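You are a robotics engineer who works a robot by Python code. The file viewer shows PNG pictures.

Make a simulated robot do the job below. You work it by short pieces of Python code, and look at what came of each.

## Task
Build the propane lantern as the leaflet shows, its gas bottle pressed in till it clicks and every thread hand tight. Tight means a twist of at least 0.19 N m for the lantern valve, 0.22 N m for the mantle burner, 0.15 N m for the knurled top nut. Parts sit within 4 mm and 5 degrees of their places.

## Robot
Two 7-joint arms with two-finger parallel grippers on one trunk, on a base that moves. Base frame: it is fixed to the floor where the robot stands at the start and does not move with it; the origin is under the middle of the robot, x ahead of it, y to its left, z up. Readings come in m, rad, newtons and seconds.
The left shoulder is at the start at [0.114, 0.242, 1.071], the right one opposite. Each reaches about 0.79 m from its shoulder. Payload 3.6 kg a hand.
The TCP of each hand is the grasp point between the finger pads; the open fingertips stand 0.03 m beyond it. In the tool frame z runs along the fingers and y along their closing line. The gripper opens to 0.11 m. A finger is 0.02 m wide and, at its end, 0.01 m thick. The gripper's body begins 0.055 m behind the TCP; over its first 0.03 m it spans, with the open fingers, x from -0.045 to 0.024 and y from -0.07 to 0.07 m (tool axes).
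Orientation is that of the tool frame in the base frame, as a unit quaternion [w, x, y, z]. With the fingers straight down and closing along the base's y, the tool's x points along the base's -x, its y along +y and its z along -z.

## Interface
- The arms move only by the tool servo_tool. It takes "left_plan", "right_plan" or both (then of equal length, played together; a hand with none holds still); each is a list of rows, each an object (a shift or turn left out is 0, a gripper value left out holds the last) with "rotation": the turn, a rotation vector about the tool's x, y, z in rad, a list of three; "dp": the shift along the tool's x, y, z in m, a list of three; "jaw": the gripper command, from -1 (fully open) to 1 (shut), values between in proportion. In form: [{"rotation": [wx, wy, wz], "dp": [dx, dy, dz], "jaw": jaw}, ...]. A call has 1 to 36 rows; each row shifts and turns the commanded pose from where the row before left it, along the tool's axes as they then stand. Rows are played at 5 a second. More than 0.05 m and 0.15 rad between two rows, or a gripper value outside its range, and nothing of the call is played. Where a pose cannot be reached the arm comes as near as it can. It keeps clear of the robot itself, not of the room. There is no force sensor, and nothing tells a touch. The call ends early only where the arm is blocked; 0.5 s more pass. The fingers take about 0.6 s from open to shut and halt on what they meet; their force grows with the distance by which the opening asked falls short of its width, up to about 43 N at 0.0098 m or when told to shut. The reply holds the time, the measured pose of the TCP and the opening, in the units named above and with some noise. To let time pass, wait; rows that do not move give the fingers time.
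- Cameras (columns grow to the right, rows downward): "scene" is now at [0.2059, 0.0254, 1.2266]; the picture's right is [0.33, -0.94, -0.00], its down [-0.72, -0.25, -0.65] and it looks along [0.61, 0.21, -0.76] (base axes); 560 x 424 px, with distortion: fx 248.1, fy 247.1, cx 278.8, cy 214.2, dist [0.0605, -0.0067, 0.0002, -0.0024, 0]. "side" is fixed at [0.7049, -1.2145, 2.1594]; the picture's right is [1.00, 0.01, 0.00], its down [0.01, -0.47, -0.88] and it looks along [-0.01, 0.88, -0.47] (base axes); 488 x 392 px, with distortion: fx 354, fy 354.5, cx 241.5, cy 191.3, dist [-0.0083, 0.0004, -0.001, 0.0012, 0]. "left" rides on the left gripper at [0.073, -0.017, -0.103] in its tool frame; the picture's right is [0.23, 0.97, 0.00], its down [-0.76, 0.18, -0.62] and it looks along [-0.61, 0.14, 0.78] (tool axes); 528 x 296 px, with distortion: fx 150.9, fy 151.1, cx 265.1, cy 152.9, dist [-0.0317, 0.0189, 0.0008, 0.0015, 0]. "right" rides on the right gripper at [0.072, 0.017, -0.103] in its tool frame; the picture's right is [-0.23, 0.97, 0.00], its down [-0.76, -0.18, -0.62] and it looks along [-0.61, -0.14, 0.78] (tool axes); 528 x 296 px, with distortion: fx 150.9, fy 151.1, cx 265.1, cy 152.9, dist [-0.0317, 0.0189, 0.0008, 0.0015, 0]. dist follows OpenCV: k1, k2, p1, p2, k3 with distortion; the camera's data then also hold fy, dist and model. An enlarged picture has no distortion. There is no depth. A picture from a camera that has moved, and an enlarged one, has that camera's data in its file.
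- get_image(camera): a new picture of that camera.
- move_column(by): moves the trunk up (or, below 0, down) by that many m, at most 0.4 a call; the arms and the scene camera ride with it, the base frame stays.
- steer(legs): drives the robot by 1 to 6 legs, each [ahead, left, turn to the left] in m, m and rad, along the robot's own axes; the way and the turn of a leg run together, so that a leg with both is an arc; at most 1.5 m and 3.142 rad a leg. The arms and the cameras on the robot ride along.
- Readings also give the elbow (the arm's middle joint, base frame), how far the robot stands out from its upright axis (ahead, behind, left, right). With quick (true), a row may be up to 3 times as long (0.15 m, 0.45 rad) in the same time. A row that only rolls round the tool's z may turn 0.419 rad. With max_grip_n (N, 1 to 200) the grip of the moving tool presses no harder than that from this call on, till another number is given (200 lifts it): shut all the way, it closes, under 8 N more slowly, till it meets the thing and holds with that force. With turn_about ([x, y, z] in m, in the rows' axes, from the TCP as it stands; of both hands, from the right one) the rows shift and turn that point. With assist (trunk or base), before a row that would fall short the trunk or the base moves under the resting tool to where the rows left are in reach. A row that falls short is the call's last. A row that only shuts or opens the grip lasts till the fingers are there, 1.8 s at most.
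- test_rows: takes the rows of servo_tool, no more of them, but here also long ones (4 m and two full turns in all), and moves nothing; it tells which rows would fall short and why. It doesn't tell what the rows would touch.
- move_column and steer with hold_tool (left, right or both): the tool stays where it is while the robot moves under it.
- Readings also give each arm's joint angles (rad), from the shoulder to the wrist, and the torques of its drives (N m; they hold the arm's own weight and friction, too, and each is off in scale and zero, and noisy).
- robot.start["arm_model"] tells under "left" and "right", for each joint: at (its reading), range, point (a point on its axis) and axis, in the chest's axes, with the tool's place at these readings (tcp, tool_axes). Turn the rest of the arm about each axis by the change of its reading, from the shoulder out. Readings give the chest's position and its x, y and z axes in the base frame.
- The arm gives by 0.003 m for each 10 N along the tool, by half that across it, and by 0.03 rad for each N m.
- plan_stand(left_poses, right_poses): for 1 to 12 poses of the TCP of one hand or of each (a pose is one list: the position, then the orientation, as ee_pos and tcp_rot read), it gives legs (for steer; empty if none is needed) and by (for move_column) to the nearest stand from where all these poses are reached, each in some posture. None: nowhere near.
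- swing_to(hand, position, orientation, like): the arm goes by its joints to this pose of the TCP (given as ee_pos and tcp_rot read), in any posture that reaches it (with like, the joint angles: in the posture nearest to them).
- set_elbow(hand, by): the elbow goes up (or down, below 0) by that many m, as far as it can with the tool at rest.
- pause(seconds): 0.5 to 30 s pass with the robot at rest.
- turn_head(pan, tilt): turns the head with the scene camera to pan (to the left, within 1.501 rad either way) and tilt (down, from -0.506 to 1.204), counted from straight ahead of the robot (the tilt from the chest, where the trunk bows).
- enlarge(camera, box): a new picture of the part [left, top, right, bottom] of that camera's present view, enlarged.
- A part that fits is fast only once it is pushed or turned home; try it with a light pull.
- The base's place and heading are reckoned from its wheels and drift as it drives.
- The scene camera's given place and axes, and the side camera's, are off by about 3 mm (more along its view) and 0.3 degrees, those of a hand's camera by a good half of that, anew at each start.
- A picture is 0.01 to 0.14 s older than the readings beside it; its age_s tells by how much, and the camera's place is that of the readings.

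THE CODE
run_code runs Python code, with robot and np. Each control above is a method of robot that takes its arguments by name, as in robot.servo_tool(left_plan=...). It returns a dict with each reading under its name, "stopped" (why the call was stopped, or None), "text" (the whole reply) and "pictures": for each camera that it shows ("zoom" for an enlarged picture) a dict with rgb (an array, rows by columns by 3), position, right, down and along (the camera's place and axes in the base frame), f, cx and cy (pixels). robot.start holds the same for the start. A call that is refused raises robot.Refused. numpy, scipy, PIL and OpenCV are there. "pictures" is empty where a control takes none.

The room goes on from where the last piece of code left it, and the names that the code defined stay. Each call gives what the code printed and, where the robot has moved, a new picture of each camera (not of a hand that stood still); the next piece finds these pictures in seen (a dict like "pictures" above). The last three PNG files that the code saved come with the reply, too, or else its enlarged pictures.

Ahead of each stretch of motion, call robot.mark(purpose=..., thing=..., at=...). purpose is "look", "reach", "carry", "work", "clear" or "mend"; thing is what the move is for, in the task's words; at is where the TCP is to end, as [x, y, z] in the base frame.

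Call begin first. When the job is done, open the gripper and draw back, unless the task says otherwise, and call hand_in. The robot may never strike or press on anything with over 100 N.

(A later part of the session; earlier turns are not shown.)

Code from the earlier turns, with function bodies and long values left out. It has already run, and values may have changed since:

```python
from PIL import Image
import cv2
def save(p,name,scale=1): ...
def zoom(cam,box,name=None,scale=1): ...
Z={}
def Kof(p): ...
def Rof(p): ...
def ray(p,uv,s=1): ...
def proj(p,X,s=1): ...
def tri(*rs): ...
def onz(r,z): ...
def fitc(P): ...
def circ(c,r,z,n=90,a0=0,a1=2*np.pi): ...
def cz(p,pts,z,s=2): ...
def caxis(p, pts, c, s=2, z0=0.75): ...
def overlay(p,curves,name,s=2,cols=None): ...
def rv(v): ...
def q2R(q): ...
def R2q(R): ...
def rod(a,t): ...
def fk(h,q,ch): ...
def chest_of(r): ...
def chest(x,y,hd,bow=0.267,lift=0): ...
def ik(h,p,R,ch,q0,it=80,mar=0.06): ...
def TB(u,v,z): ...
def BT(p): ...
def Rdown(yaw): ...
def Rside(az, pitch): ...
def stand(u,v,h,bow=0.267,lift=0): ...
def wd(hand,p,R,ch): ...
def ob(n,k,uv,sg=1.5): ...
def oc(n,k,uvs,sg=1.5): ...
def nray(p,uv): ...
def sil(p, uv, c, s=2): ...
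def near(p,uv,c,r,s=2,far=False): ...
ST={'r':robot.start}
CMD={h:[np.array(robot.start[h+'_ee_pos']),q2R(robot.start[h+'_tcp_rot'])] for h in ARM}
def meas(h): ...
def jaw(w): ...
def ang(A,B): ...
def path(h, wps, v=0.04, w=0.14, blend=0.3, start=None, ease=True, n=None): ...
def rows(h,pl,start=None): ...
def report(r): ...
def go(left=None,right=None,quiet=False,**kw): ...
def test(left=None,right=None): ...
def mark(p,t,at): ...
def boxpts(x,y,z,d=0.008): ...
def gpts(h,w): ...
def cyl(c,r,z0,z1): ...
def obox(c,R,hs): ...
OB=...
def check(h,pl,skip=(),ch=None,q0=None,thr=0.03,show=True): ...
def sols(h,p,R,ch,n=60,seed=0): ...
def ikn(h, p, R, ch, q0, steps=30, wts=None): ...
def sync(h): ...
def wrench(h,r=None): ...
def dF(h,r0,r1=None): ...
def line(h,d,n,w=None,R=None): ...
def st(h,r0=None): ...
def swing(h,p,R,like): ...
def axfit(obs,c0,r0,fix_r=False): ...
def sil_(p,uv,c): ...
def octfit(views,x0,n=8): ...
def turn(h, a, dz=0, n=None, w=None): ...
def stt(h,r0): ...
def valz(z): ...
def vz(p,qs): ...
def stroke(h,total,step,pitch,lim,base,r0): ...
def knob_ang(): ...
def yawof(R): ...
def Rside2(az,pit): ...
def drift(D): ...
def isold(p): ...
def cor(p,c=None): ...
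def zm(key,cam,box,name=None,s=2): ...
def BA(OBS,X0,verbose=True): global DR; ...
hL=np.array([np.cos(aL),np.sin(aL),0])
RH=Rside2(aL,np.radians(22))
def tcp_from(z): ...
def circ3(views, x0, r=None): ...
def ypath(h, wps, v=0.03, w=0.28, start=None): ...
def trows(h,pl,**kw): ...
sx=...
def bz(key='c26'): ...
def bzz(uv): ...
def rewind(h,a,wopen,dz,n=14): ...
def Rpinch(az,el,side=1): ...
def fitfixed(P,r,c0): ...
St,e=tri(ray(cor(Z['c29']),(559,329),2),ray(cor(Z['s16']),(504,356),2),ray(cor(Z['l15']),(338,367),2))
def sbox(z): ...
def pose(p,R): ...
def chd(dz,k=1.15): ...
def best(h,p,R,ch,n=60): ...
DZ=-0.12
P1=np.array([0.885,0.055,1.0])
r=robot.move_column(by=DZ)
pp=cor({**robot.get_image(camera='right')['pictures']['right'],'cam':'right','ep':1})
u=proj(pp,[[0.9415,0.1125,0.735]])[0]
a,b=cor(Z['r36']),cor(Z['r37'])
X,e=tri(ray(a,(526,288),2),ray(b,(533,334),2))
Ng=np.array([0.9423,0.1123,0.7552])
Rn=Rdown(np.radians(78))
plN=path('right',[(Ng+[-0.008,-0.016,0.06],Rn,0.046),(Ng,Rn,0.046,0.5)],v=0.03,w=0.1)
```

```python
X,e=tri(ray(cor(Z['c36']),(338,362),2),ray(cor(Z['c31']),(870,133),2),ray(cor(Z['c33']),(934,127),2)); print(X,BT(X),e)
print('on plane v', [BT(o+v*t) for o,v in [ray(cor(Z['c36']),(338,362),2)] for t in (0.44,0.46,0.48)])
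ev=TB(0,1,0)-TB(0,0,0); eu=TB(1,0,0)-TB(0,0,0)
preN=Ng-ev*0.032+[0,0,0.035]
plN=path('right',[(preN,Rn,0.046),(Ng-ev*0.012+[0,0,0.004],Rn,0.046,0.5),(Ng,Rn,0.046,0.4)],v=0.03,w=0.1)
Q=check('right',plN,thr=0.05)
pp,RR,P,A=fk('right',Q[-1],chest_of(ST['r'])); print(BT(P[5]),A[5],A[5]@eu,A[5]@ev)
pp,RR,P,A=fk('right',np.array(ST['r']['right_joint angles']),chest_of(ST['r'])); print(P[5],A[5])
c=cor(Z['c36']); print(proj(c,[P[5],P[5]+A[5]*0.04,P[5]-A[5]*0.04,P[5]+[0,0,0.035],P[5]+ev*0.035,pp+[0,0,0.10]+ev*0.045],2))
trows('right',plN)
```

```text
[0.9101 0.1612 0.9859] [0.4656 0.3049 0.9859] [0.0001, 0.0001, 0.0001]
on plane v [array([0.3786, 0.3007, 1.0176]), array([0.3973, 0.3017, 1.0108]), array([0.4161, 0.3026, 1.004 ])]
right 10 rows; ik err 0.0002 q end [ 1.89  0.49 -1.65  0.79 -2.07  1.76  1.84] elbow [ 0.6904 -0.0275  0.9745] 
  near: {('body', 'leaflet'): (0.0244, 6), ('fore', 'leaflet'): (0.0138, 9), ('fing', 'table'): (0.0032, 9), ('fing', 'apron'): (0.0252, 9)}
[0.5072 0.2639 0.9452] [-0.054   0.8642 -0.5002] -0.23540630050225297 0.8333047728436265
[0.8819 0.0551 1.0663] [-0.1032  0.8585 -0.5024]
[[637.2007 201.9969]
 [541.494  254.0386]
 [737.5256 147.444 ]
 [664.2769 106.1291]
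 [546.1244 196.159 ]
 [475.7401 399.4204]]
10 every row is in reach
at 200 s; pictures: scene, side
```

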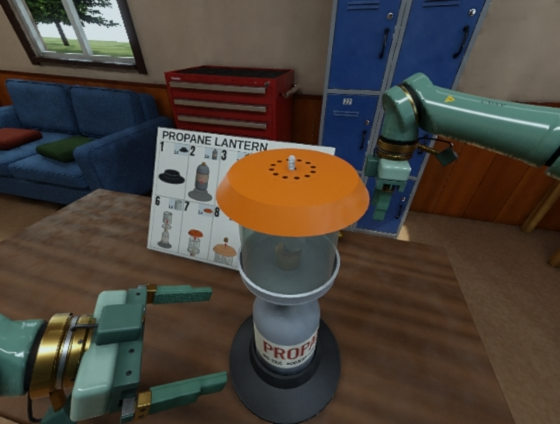

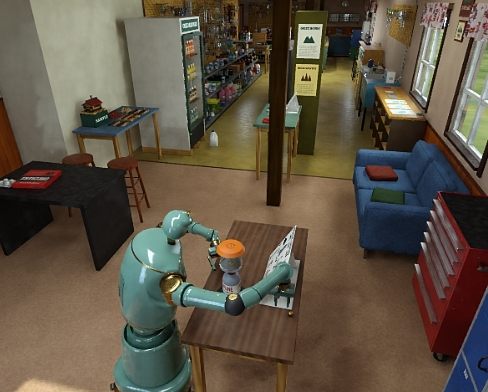

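```python
mark('reach','knurled top nut',Ng)
preN=Ng-ev*0.022+[0,0,0.018]
plN=path('right',[(preN,Rn,0.046)],v=0.025,w=0.1)
check('right',plN,thr=0.03)
r=go(right=plN)
zm('r39','right',[215,75,325,173],'a.png')
print(proj(cor(Z['r39']),[[Ng[0],Ng[1],0.741],[Ng[0],Ng[1],0.722]],2))
```

```text
right 7 rows; ik err 0.0001 q end [ 1.93  0.57 -1.66  0.89 -2.08  1.8   1.84] elbow [ 0.6875 -0.0532  0.9853] 
  near: {('body', 'leaflet'): (0.0233, 5), ('fore', 'leaflet'): (0.0241, 5), ('fing', 'table'): (0.0212, 6)}
left pos [0.5805 0.3618 0.8631] err mm [ 1.8 -0.3  0.3] rot err [-0.    -0.002  0.003] w 0.1099 
   q [1.204, 0.908, -0.974, 2.334, 1.77, -0.808, -0.122] tau [9.41, 3.33, 5.63, 1.86, 0.27, 0.81, -0.15] elbow [0.3168, 0.7322, 0.8635]
right pos [0.9379 0.0898 0.7719] err mm [ 0.3 -1.  -1.3] rot err [ 0.004 -0.002  0.005] w 0.0469 
   q [1.918, 0.585, -1.653, 0.906, -2.079, 1.785, 1.852] tau [18.42, -0.08, 6.01, -0.28, 0.2, -0.01, -0.07] elbow [0.6871, -0.0542, 0.9839]
t 202.4 stopped None chest [0.2877, 0.2237, 1.0019] base [0.1626, 0.1838, 0.31]
[[534.8165 415.825 ]
 [531.8997 359.8547]]
at 202 s; pictures: scene, right, side, a.png
```

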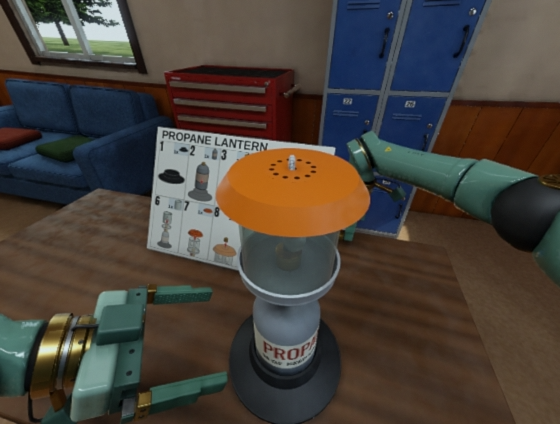

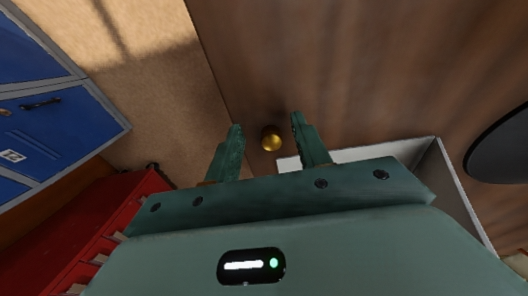

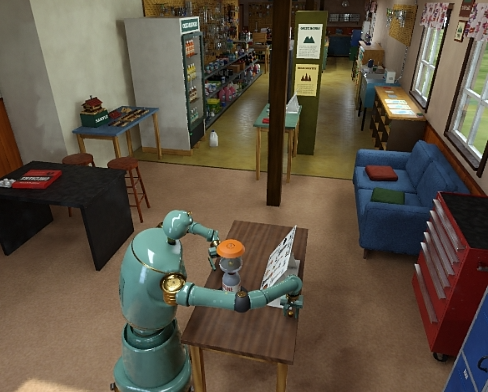

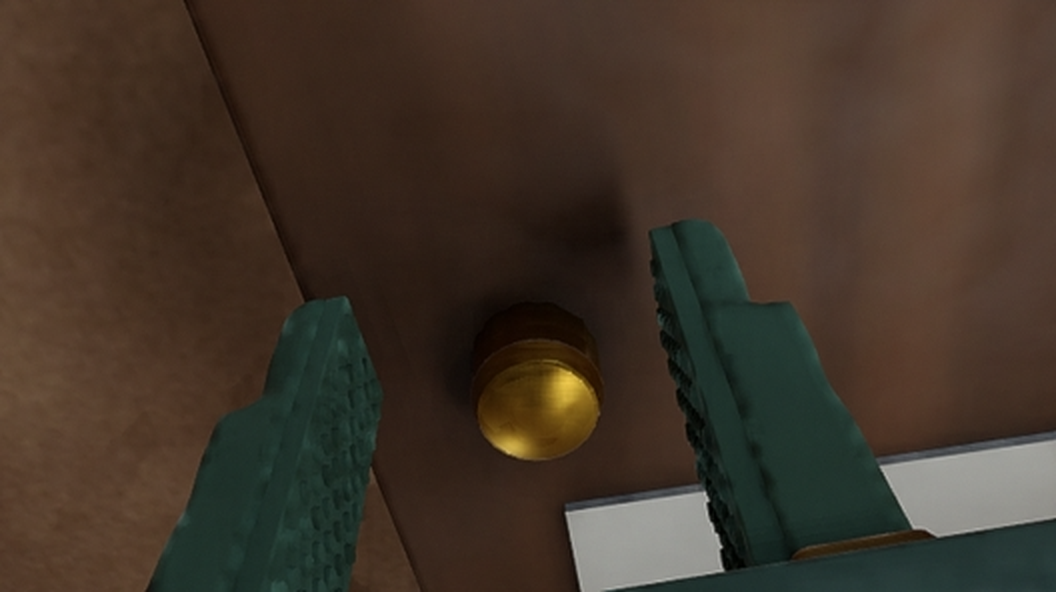

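```python
c=cor(Z['r39'])
print(tri(ray(a,(526,288),2),ray(b,(533,334),2),ray(c,(538,411),2)))
print(tri(ray(b,(533,334),2),ray(c,(538,411),2)))
print(tri(ray(a,(566,420),2),ray(b,(591,468),2),ray(c,(566,511),2)))
print(tri(ray(b,(591,468),2),ray(c,(566,511),2)))
for z in (0.739,0.741,0.743): print(onz(ray(c,(538,411),2),z))
im=cv2.convertScaleAbs(c['rgb'].astype(np.uint8),alpha=2.0); c2=dict(c); c2['rgb']=im
N0=onz(ray(c,(538,411),2),0.741)
overlay(c2,[circ(N0,0.0105,0.741,40),circ(N0,0.012,0.722,40),circ(N0,0.012,0.7345,40)],'a.png')
Image.open('a.png').crop((400,250,680,500)).resize((1120,1000),Image.LANCZOS).save('a.png')
```

```text
(array([0.9413, 0.1108, 0.7435]), [0.0002, 0.0011, 0.0009])
(array([0.9424, 0.1132, 0.7398]), [0.0009, 0.0009])
(array([0.9505, 0.1488, 0.7263]), [0.0002, 0.0007, 0.0006])
(array([0.9512, 0.1505, 0.7242]), [0.0006, 0.0006])
[0.9419 0.1129 0.739 ]
[0.9414 0.1116 0.741 ]
[0.9409 0.1103 0.743 ]
at 202 s; pictures: a.png
```

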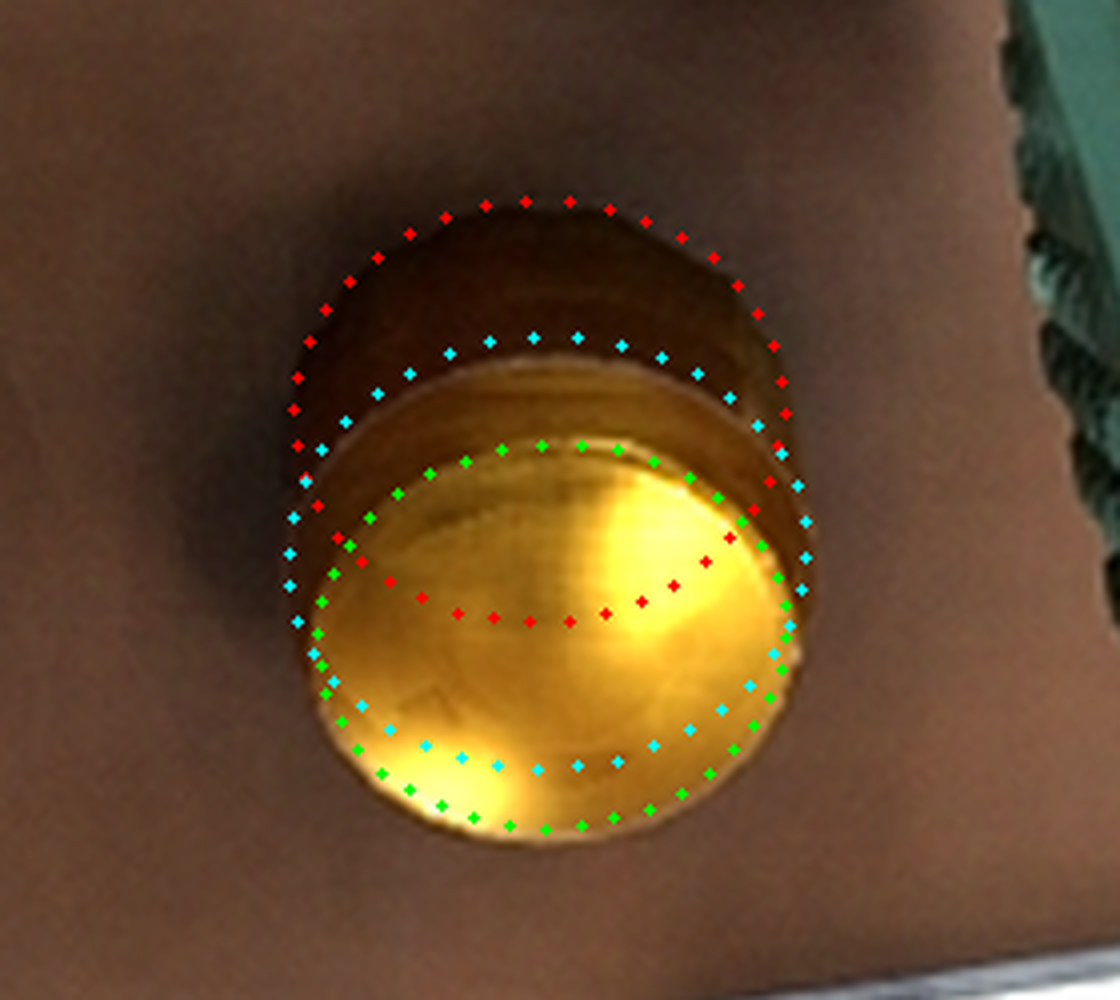

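```python
z=zm('r40','right',[215,52,325,150]); c=cor(z); p,R=meas('right')
print(proj(c,[p+R@[0,0,0.017]],2))
X=onz(ray(c,(508,492),2),(p+R@[0,0,0.017])[2]); bias=R.T@(X-p)-[0,0,0.017]; print('bias tool',bias)
Ng=np.array([0.9415,0.1118,0.7555])-Rn@(bias*[1,1,0]); print(Ng)
mark('reach','knurled top nut',Ng)
r=go(right=path('right',[(Ng-ev*0.006+[0,0,0.003],Rn,0.042),(Ng,Rn,0.038,0.5)],v=0.012,w=0.1))
z=zm('r41','right',[215,52,325,150],'a.png'); p,R=meas('right')
print(proj(cor(z),[p+R@([0,0,p[2]-0.741]+bias)],2))
```

```text
[[505.629  488.7524]]
bias tool [-0.0006  0.0002  0.    ]
[0.9416 0.1111 0.7555]
left pos [0.5805 0.3619 0.8629] err mm [ 1.8 -0.2  0.1] rot err [-0.001 -0.001  0.001] w 0.1099 
   q [1.204, 0.908, -0.974, 2.334, 1.77, -0.808, -0.122] tau [9.66, 3.58, 5.64, 2.07, 0.23, 0.79, -0.12] elbow [0.3168, 0.7322, 0.8635]
right pos [0.9405 0.1119 0.7537] err mm [-1.1  0.8 -1.8] rot err [0.003 0.005 0.004] w 0.0386 
   q [1.881, 0.503, -1.648, 0.805, -2.073, 1.758, 1.848] tau [18.9, 1.49, 5.14, 0.43, 0.17, 0.03, -0.02] elbow [0.6921, -0.0281, 0.9699]
t 204.1 stopped None chest [0.2877, 0.2237, 1.0019] base [0.1626, 0.1838, 0.31]
[[525.7074 514.8866]]
at 204 s; pictures: scene, right, side, a.png
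```

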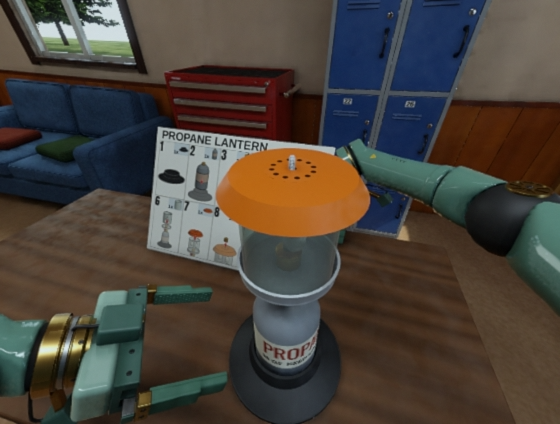

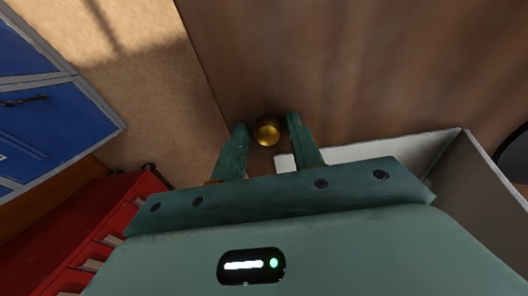

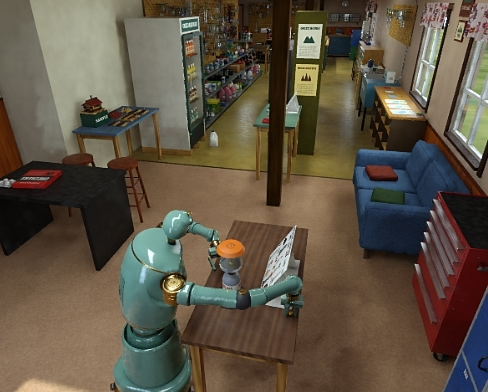

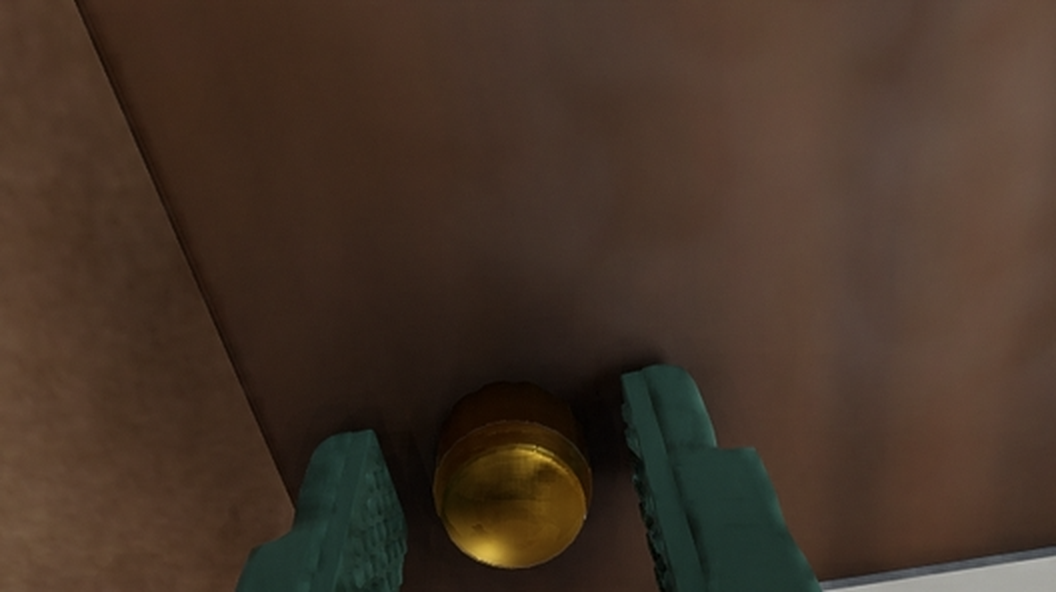

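```python
g=robot.get_image(camera='right'); print([k for k in g if 'right' in k]); 
def toolpose(pic):
    # tool pose from the nominal mount of the right camera
    M=np.array([[-0.23,0.97,0],[-0.76,-0.18,-0.62],[-0.61,-0.14,0.78]]); U,S,Vt=np.linalg.svd(M); M=U@Vt
    return M
c40=cor(Z['r40']); c41=cor(Z['r41'])
print(c40['position'],c41['position'],meas('right')[0])
try: print(g['right_ee_pos'],g['right_tcp_rot'])
except Exception as e: print(e, g['text'][:600])
```

```text
[]
[0.9082 0.0238 0.8743] [0.9136 0.0443 0.8551] [0.9405 0.1119 0.7537]
'right_ee_pos' taken
at 204 s; pictures: none, as the robot has not moved
```

```python
mark('reach','knurled top nut',Ng)
r=go(right=[(CMD['right'][0],Rn,0.0)],max_grip_n=22)
z=zm('r42','right',[215,52,325,150],'a.png')
topH=np.array([0.6302,0.2454,1.0805+0.0335+0.010])
def carry(yend):
    w=[78,(Ng-ev*0.012+[0,0,0.015],78,0.0),(Ng-ev*0.06-eu*0.01+[0,0,0.07],78,0.0),(np.array([0.83,0.05,0.98]),170,0.0),(np.array([0.72,0.12,1.13]),300,0.0),(topH+[0.012,-0.02,0.012],yend-8,0.0),(topH,yend,0.0)]
    return ypath('right',w,v=0.03,w=0.26)
plC=carry(382); Q=check('right',plC,thr=0.04)
for q in Q[::3]: print(np.round(q,2))
trows('right',plC,quick=True)
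```

```text
left pos [0.5804 0.3619 0.8629] err mm [ 1.7 -0.2  0.1] rot err [-0.001 -0.001  0.001] w 0.1099 
   q [1.204, 0.908, -0.974, 2.334, 1.77, -0.806, -0.122] tau [9.69, 3.44, 5.61, 2.03, 0.2, 0.8, -0.11] elbow [0.3168, 0.7322, 0.8635]
right pos [0.9407 0.1121 0.7538] err mm [-0.9  1.  -1.7] rot err [0.002 0.007 0.004] w 0.0236 
   q [1.881, 0.499, -1.648, 0.799, -2.073, 1.759, 1.845] tau [17.28, 1.44, 4.88, 0.23, 0.28, 0.14, 0.07] elbow [0.6911, -0.031, 0.9707]
t 205.1 stopped None chest [0.2876, 0.2237, 1.002] base [0.1626, 0.1838, 0.31]
right 26 rows; ik err 0.0002 q end [ 2.84  0.38 -1.71  1.51 -1.58  2.29 -2.87] elbow [ 0.5884 -0.0263  1.2228] 
  near: {('fing', 'table'): (0.0116, 0), ('fing', 'apron'): (0.0336, 0), ('body', 'leaflet'): (0.0211, 1), ('fore', 'leaflet'): (0.0159, 0), ('fing', 'cap'): (0.027, 25), ('fing', 'burnerstud'): (0.015, 25), ('fing', 'burnertop'): (0.031, 25), ('fing', 'globe'): (0.037, 25)}
[ 1.91  0.53 -1.65  0.83 -2.08  1.78  1.85]
[ 2.04  0.73 -1.69  1.09 -2.09  1.9   1.82]
[ 2.26  0.82 -1.78  1.32 -2.05  2.03  1.14]
[ 2.5   0.86 -1.88  1.44 -1.99  2.17  0.37]
[ 2.67  0.81 -1.94  1.5  -1.9   2.25 -0.36]
[ 2.81  0.73 -1.97  1.5  -1.81  2.32 -1.1 ]
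[ 2.91  0.64 -1.94  1.45 -1.8   2.45 -1.9 ]
[ 2.89  0.53 -1.84  1.49 -1.68  2.39 -2.43]
[ 2.85  0.39 -1.73  1.5  -1.59  2.31 -2.86]
26 every row is in reach
at 205 s; pictures: scene, right, side, a.png
```

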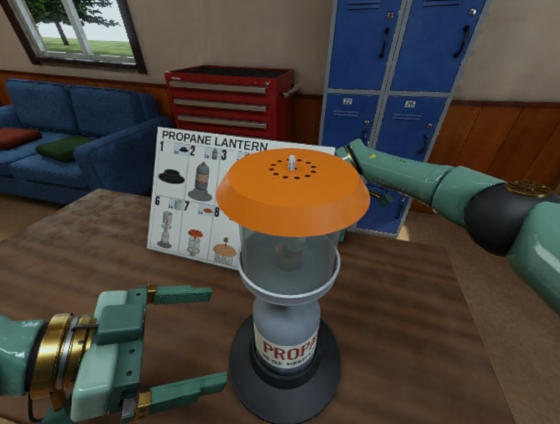

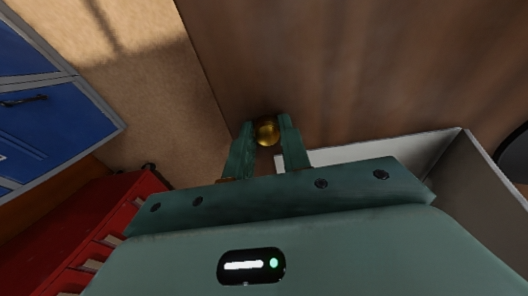

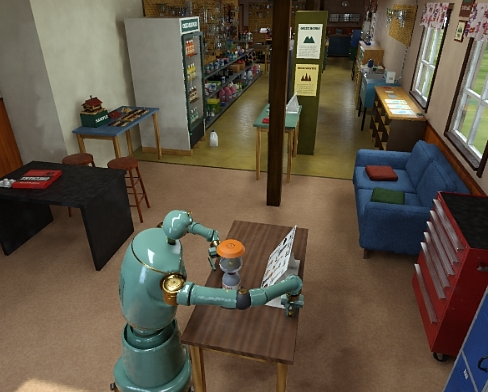

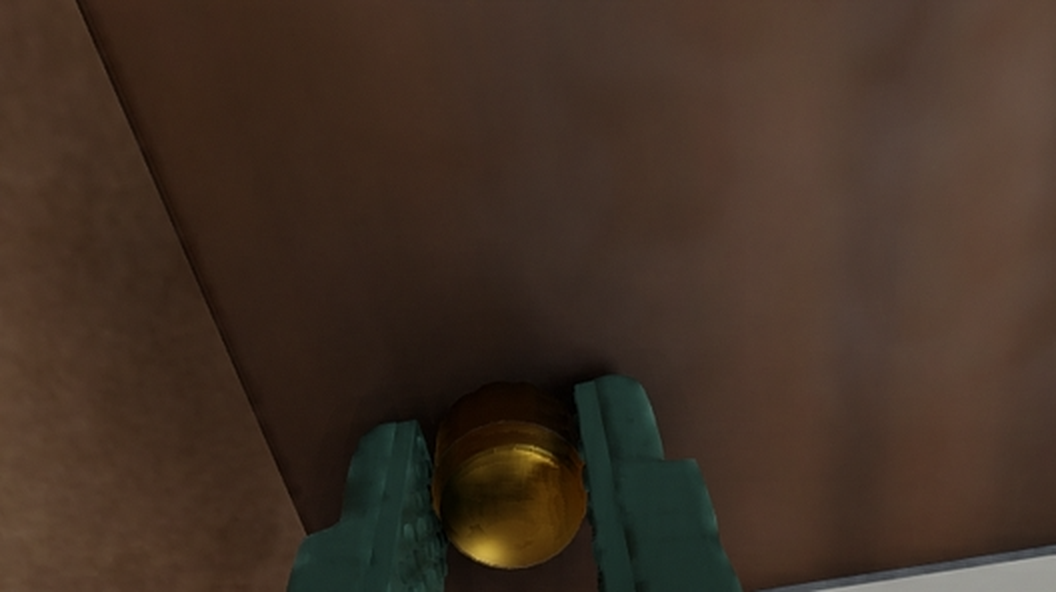

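```python
topH=np.array([0.6302,0.2454,1.0805+0.032+0.008])
def carry(yend):
    w=[78,(Ng-ev*0.012+[0,0,0.015],78,0.0),(Ng-ev*0.06-eu*0.01+[0,0,0.07],78,0.0),(np.array([0.82,0.06,0.98]),170,0.0),(np.array([0.71,0.135,1.115]),295,0.0),(topH+[0.012,-0.02,0.008],yend-10,0.0),(topH,yend,0.0)]
    return ypath('right',w,v=0.03,w=0.26)
plC=carry(372); Q=check('right',plC,thr=0.04)
pe,Re,_=plC[-1]
ext=[(pe+[0,0,-0.012],Re,0.0)]+[(pe+[0,0,-0.02],Re@rv([0,0,5.5*(i+1)/7]),0.0) for i in range(7)]
trows('right',plC+ext,quick=True)
# left: axis of the bottle from the left camera and the scene camera
zm('l20','left',[190,0,340,180],'a.png'); zm('c37','scene',[220,270,360,400],'b.png')
gh=np.array([sx[0],sx[1],0.818])-0.015*hL
plL=path('left',[(gh-RH[:,2]*0.05,RH,0.11),(gh,RH,0.11,0.6)],v=0.012,w=0.1)
check('left',plL,thr=0.03); trows('left',plL)
for k in ('l20','c37'): print(proj(cor(Z[k]),[[sx[0],sx[1],z] for z in (0.79,0.82,0.85,0.91)],2))
```

```text
right 25 rows; ik err 0.0002 q end [ 2.85  0.38 -1.74  1.52 -1.55  2.25 -2.68] elbow [ 0.5858 -0.0277  1.225 ] 
  near: {('fing', 'table'): (0.0116, 0), ('fing', 'apron'): (0.0336, 0), ('body', 'leaflet'): (0.0211, 1), ('fore', 'leaflet'): (0.0159, 0), ('fing', 'cap'): (0.0235, 24), ('fing', 'globe'): (0.0335, 24), ('fing', 'burnerstud'): (0.0115, 24), ('fing', 'burnertop'): (0.0275, 24)}
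33 every row is in reach
left 15 rows; ik err 0.0002 q end [ 1.2   0.51 -1.12  2.14  1.37 -0.85  0.1 ] elbow [0.397  0.65   0.8073] 
  near: {('fing', 'bottle'): (0.0066, 14), ('body', 'bottle'): (0.0013, 14), ('body', 'valve'): (0.0134, 14)}
15 every row is in reach
[[533.9066 266.5798]
 [520.5536 332.4865]
 [508.0695 394.1041]
 [485.3897 506.0446]]
[[530.1411 402.652 ]
 [532.6382 330.7422]
 [535.3783 251.8311]
 [541.7453  68.474 ]]
at 205 s; pictures: scene, side, a.png, b.png
```

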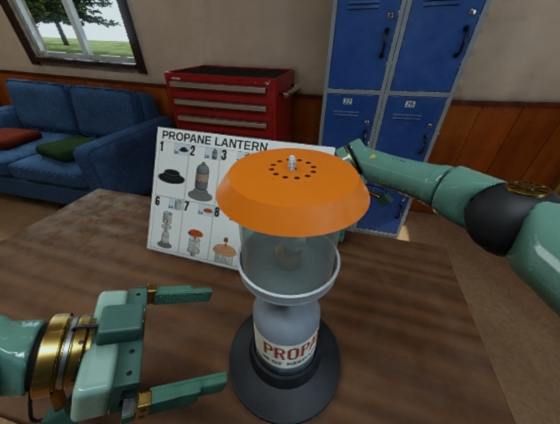

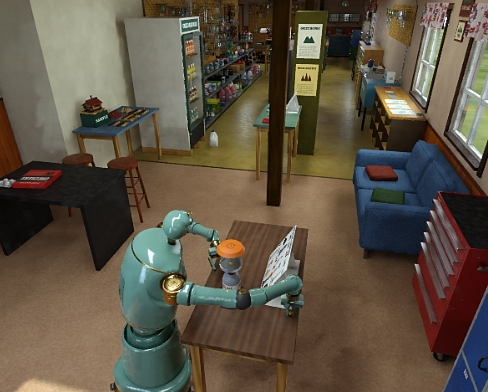

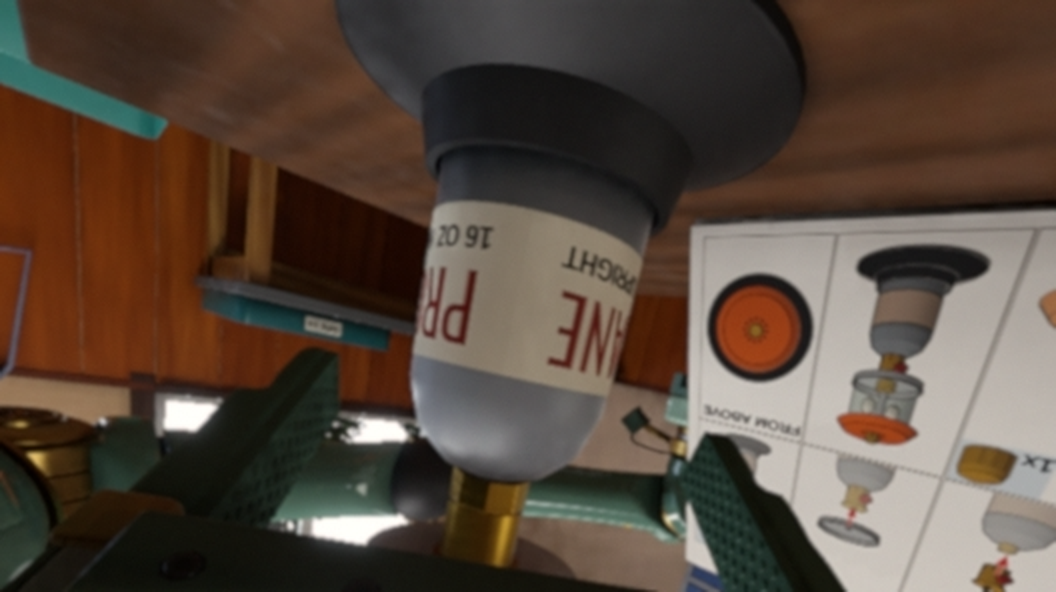

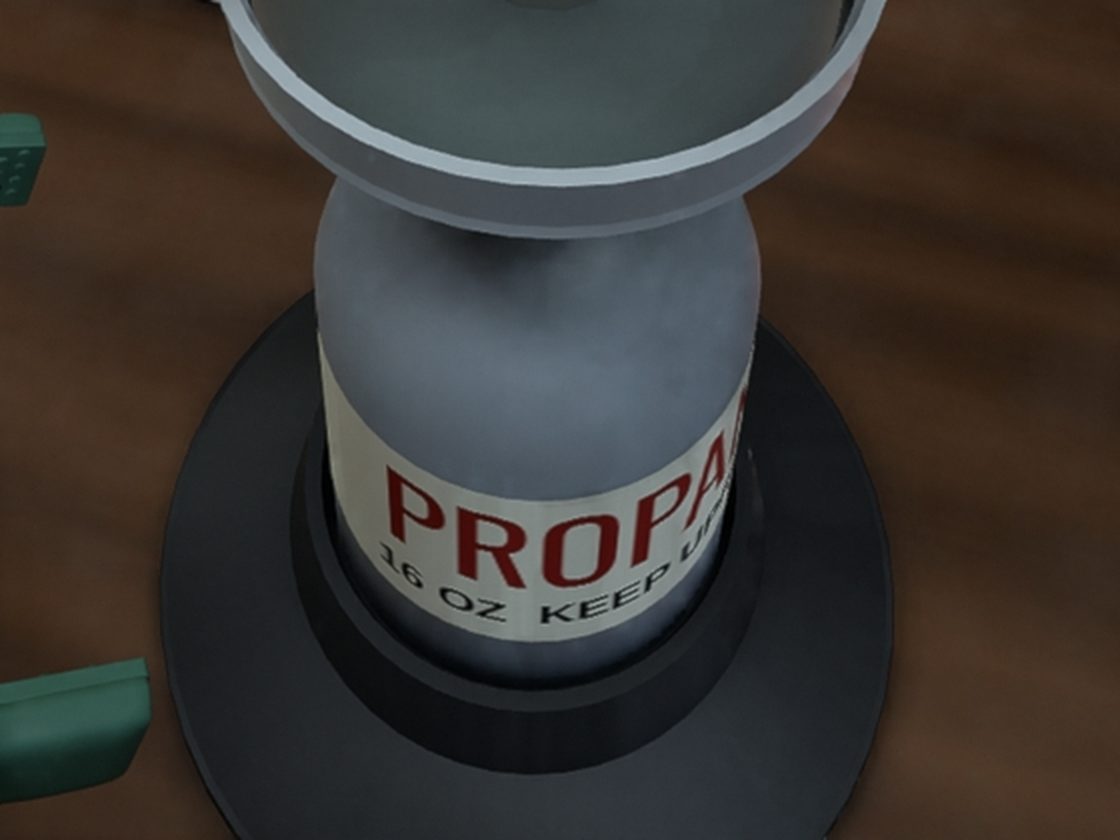

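```python
mark('carry','knurled top nut',topH)
plL=path('left',[(gh-RH[:,2]*0.05,RH,0.11),(gh,RH,0.11,0.6)],v=0.009,w=0.1)
r=go(left=plL,right=plC,quick=True)
zm('c38','scene',[230,90,350,200],'a.png'); zm('r43','right',[215,52,325,150],'b.png'); zm('l21','left',[130,20,400,200],'c.png')
```

```text
left pos [0.6245 0.2597 0.818 ] err mm [0.2 0.6 0. ] rot err [0.002 0.003 0.002] w 0.1099 
   q [1.194, 0.511, -1.122, 2.142, 1.36, -0.853, 0.11] tau [11.4, 0.33, 5.55, 3.43, 0.09, 0.81, -0.13] elbow [0.3987, 0.6501, 0.8038]
right pos [0.6309 0.2431 1.1198] err mm [ 0.7 -2.3 -0.7] rot err [ 0.002 -0.002  0.005] w 0.0235 
   q [2.791, 0.398, -1.641, 1.545, -1.641, 2.32, -2.67] tau [11.02, 1.61, 5.25, -3.71, 0.38, 0.01, -0.01] elbow [0.5966, -0.0272, 1.2144]
t 210.5 stopped None chest [0.2899, 0.2233, 0.9989] base [0.1626, 0.1838, 0.31]
at 211 s; pictures: scene, right, left, side, a.png, b.png, c.png
```

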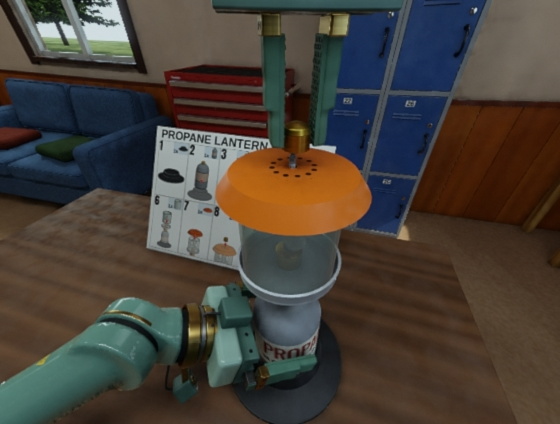

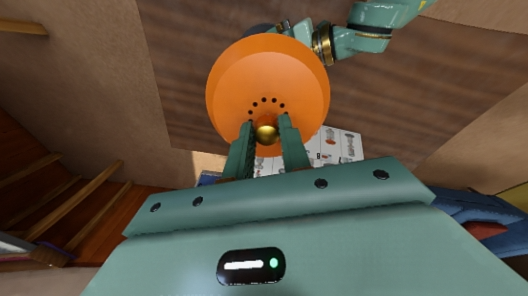

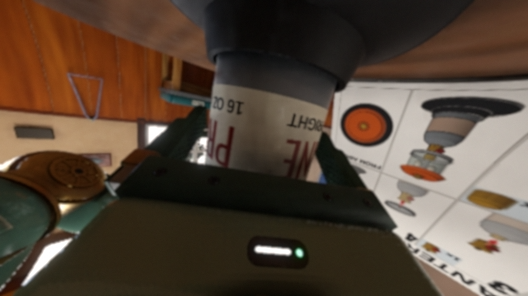

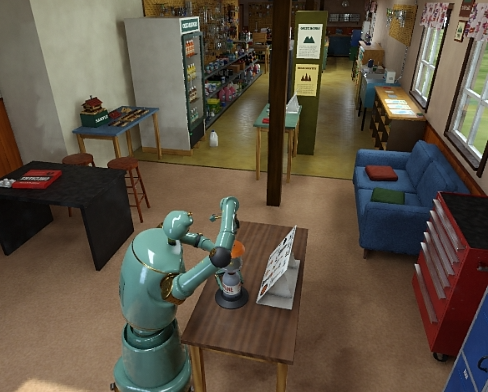

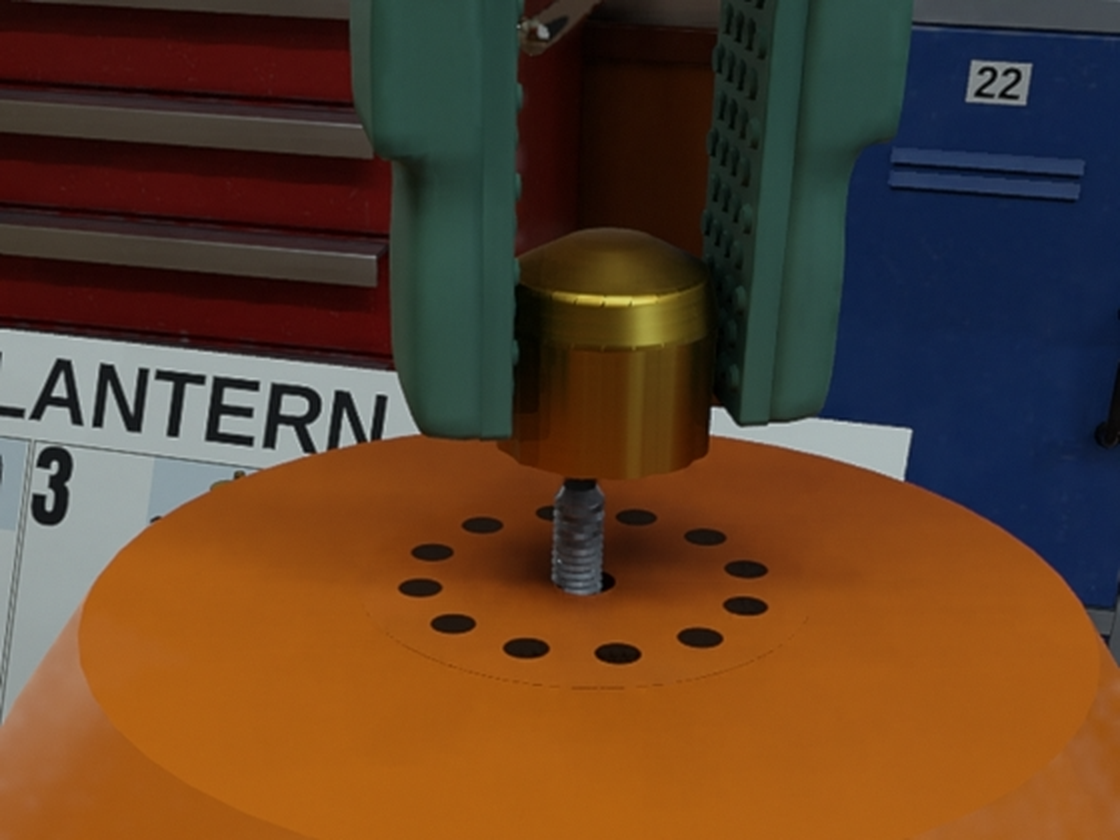

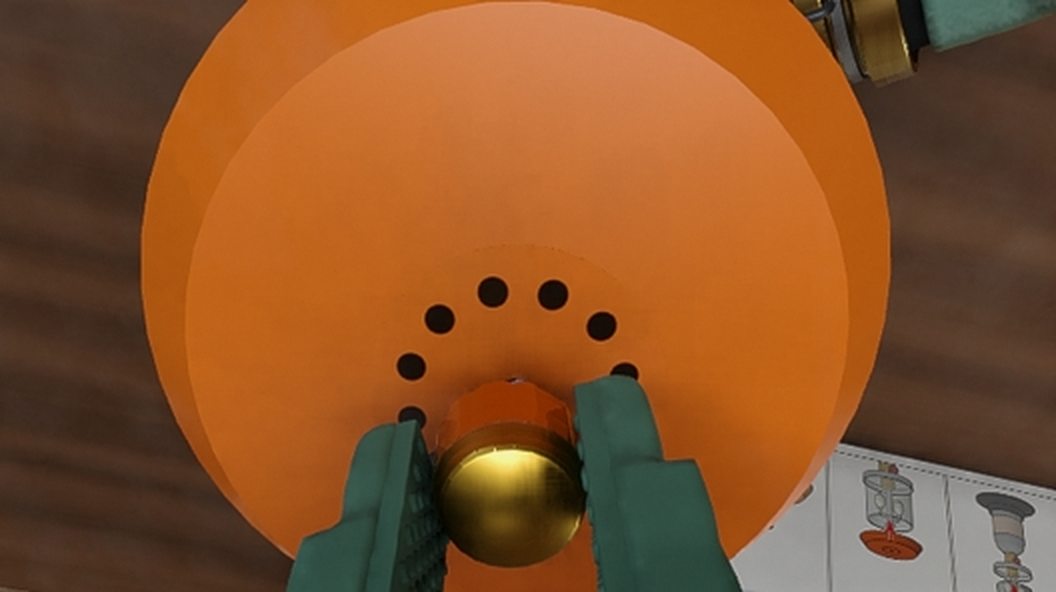

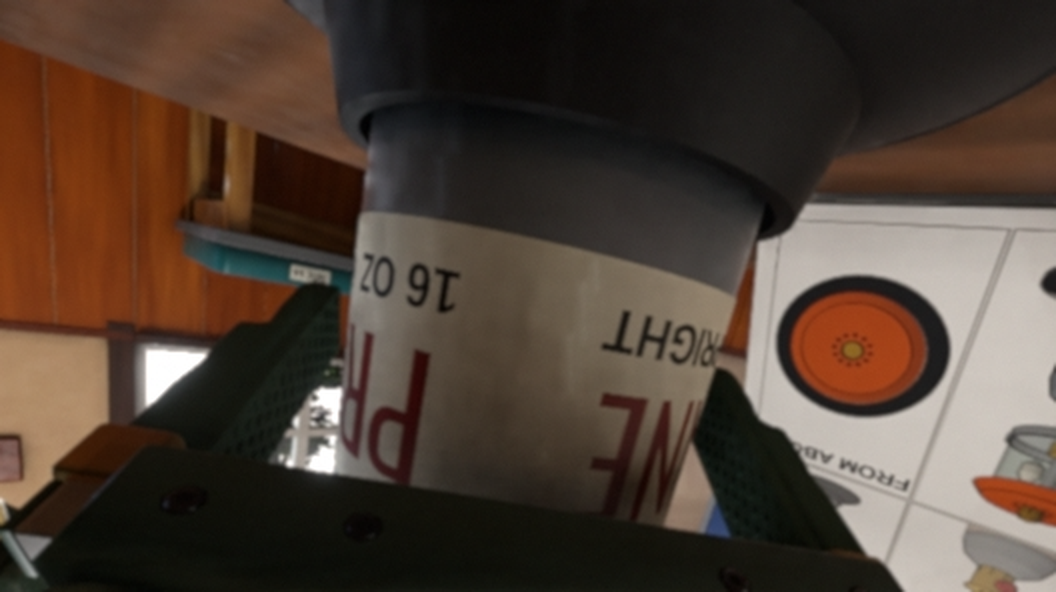

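```python
c=cor(Z['l21']); o=np.array(c['position'])
def az(uv): v=ray(c,uv,2)[1]; return np.arctan2(v[1],v[0])
aL_=[az((365,180)),az((355,260)),az((338,450))]; aR_=[az((752,240)),az((722,345)),az((668,510))]
print(np.degrees(aL_),np.degrees(aR_)); am=(np.mean(aL_)+np.mean(aR_))/2; half=abs(np.mean(aL_)-np.mean(aR_))/2
d=np.linalg.norm(np.array(sx[:2])-o[:2]); print('r',d*np.sin(half)); ax=o[:2]+d*np.array([np.cos(am),np.sin(am)]); print(ax,sx)
p,R=meas('left'); offy=(np.r_[ax,0.818]-p)@R[:,1]; print('off along closing',offy)
mark('reach','gas bottle',CMD['left'][0])
pL=CMD['left'][0]+RH[:,1]*float(np.clip(offy,-0.002,0.002))*0.7
r=go(left=[(pL,RH,0.103),(pL,RH,0.099)],quiet=True,max_grip_n=40)
r=go(left=[(pL,RH,0.0)])
zm('c39','scene',[230,90,350,200],'a.png'); zm('r44','right',[215,52,325,150],'b.png')
```

```text
[-79.8772 -79.9531 -79.4392] [-39.683  -39.3395 -39.4477]
r 0.04822307552125514
[0.6309 0.2457] [0.6304 0.2454 0.0051]
off along closing 0.0001509942931474147
left pos [0.6243 0.2601 0.8178] err mm [-0.1  0.9 -0.2] rot err [ 0.    -0.002  0.   ] w 0.0945 
   q [1.192, 0.513, -1.122, 2.142, 1.356, -0.85, 0.101] tau [12.58, -0.48, 6.56, 2.82, 0.03, 1.03, -0.14] elbow [0.3966, 0.6505, 0.8059]
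right pos [0.631  0.2427 1.1201] err mm [ 0.8 -2.7 -0.4] rot err [ 0.    -0.002  0.001] w 0.0235 
   q [2.791, 0.4, -1.642, 1.545, -1.642, 2.32, -2.669] tau [11.44, 1.53, 5.51, -3.71, 0.28, 0.09, -0.02] elbow [0.6024, -0.0292, 1.2145]
t 212.0 stopped None chest [0.2897, 0.2234, 0.9989] base [0.1625, 0.1838, 0.31]
at 212 s; pictures: scene, left, side, a.png, b.png
```

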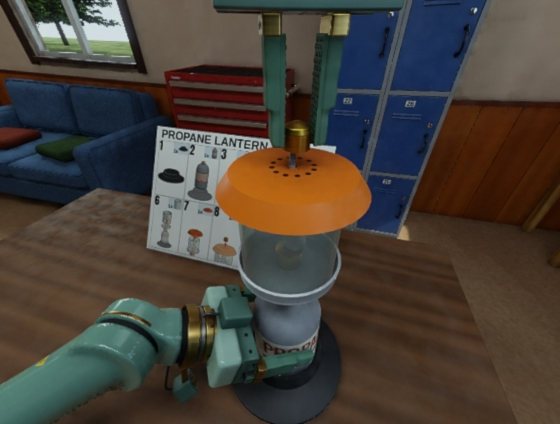

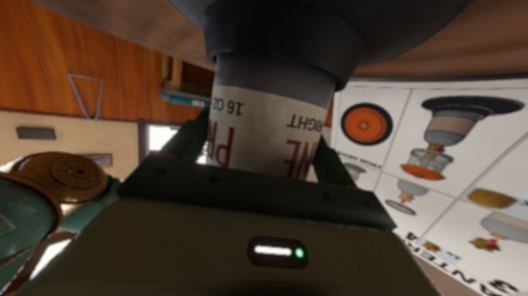

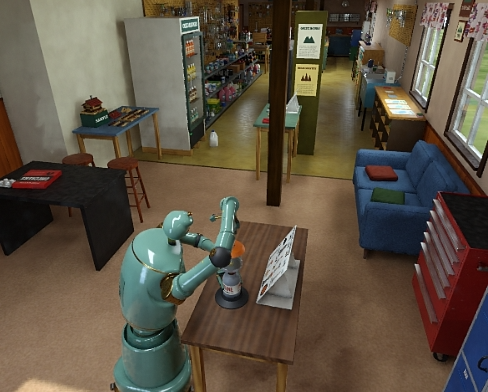

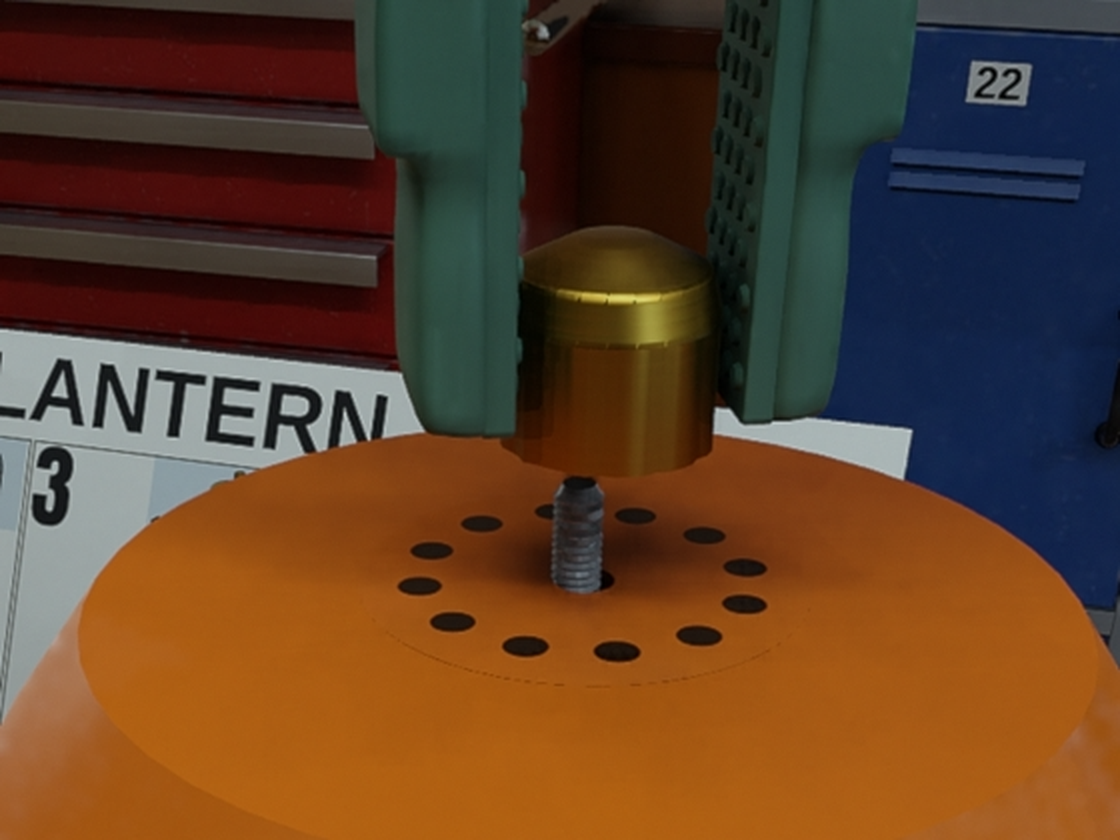

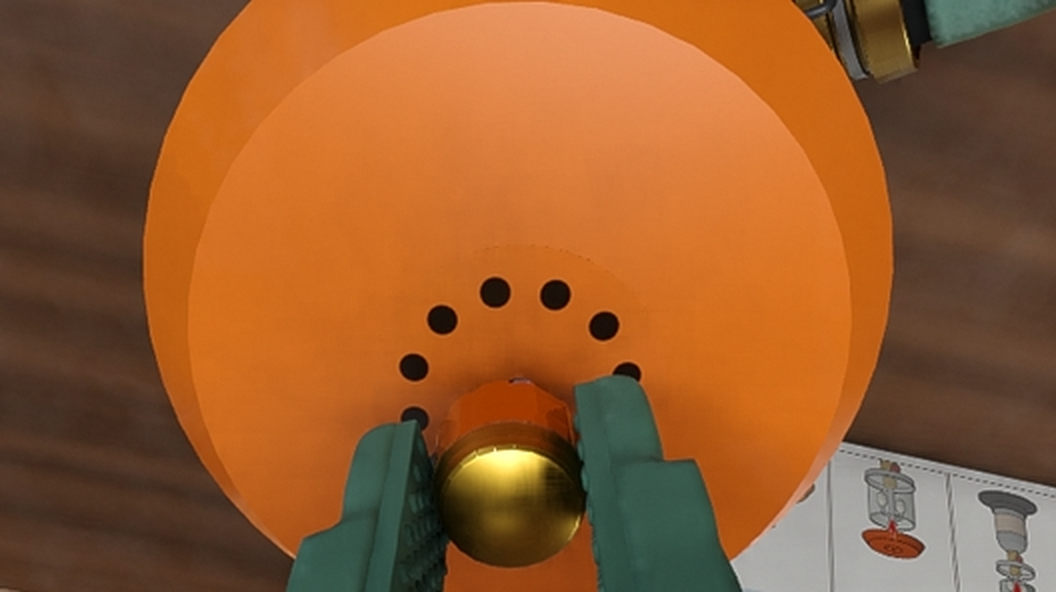

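```python
cs=cor(Z['c39']); cr=cor(Z['r44'])
hs=[(432,551),(482,524),(636,516),(704,536),(745,568),(745,604),(699,635),(617,651),(526,646),(452,621),(419,586)]
hr=[(414,367),(442,320),(495,292),(555,295),(604,326),(626,376)]
def cfit(P):
    P=np.array(P)[:,:2]; s=np.linalg.lstsq(np.c_[2*P,np.ones(len(P))],(P**2).sum(1),rcond=None)[0]; return s[:2],np.sqrt(s[2]+s[:2]@s[:2])
for z in (1.064,1.0655,1.067,1.0685):
    a_=cfit([onz(ray(cs,u,2),z) for u in hs]); b_=cfit([onz(ray(cr,u,2),z) for u in hr])
    sb=onz(ray(cs,(577,593),2),z); v=ray(cs,(577,593),2)[1]; sb=sb[:2]+0.003*v[:2]/np.linalg.norm(v[:2])
    print(z,'scene',a_[0],round(a_[1],4),'stud-ring',sb-a_[0],'right',b_[0],round(b_[1],4))
# nut by both cameras: the top rim circle centre and the apex
p,R=meas('right')
print('nut rim centre',tri(ray(cs,(617,281),2),ray(cr,(512,505),2)))
for zt in (0.0127,0.0137): print('right cam',onz(ray(cr,(512,505),2),p[2]-zt))
print('stud tip',near(ray(cs,(580,483),2),St) if 0 else onz(ray(cs,(580,483),2),1.0805), proj(cs,[St],2))
print(proj(cs,[p+R@[0,0,zz] for zz in (0.0127,0.0318,0.0396)],2))
```

```text
1.064 scene [0.6406 0.2442] 0.0207 stud-ring [-0.0018  0.0008] right [0.6319 0.247 ] 0.0204
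1.0655 scene [0.6373 0.2442] 0.0204 stud-ring [-0.0017  0.0008] right [0.6312 0.2469] 0.0203
1.067 scene [0.634  0.2442] 0.0201 stud-ring [-0.0017  0.0007] right [0.6305 0.2469] 0.0201
1.0685 scene [0.6307 0.2442] 0.0198 stud-ring [-0.0016  0.0007] right [0.6298 0.2469] 0.0199
nut rim centre (array([0.6313, 0.2435, 1.1032]), [0.0017, 0.0017])
right cam [0.6287 0.2452 1.1074]
right cam [0.6293 0.2452 1.1064]
stud tip [0.63   0.245  1.0805] [[577.1464 481.7096]]
[[610.7143 241.4829]
 [603.1486 414.3043]
 [600.2771 479.898 ]]
at 212 s; pictures: none, as the robot has not moved
```

```python
mark('carry','knurled top nut',CMD['right'][0]+[-0.0014,0.0027,-0.014])
r=go(right=line('right',[-0.0014,0.0027,-0.001],2)); rfree=r
zm('c40','scene',[230,90,350,200],'a.png'); zm('r45','right',[215,52,325,150],'b.png')
```

```text
left pos [0.6244 0.2601 0.8178] err mm [ 0.   0.9 -0.2] rot err [ 0.    -0.002  0.   ] w 0.0945 
   q [1.192, 0.513, -1.122, 2.142, 1.356, -0.85, 0.101] tau [12.08, 0.02, 6.96, 3.21, -0.37, 1.12, -0.02] elbow [0.3966, 0.6505, 0.8059]
right pos [0.627  0.2465 1.1196] err mm [-1.8 -1.6  0.1] rot err [ 0.    -0.002  0.001] w 0.0235 
   q [2.787, 0.393, -1.637, 1.545, -1.639, 2.316, -2.658] tau [10.82, 1.55, 5.43, -3.25, 0.25, -0.05, 0.0] elbow [0.6003, -0.0266, 1.2156]
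t 212.7 stopped None chest [0.2897, 0.2234, 0.9989] base [0.1626, 0.1838, 0.31]
at 213 s; pictures: scene, side, a.png, b.png
```

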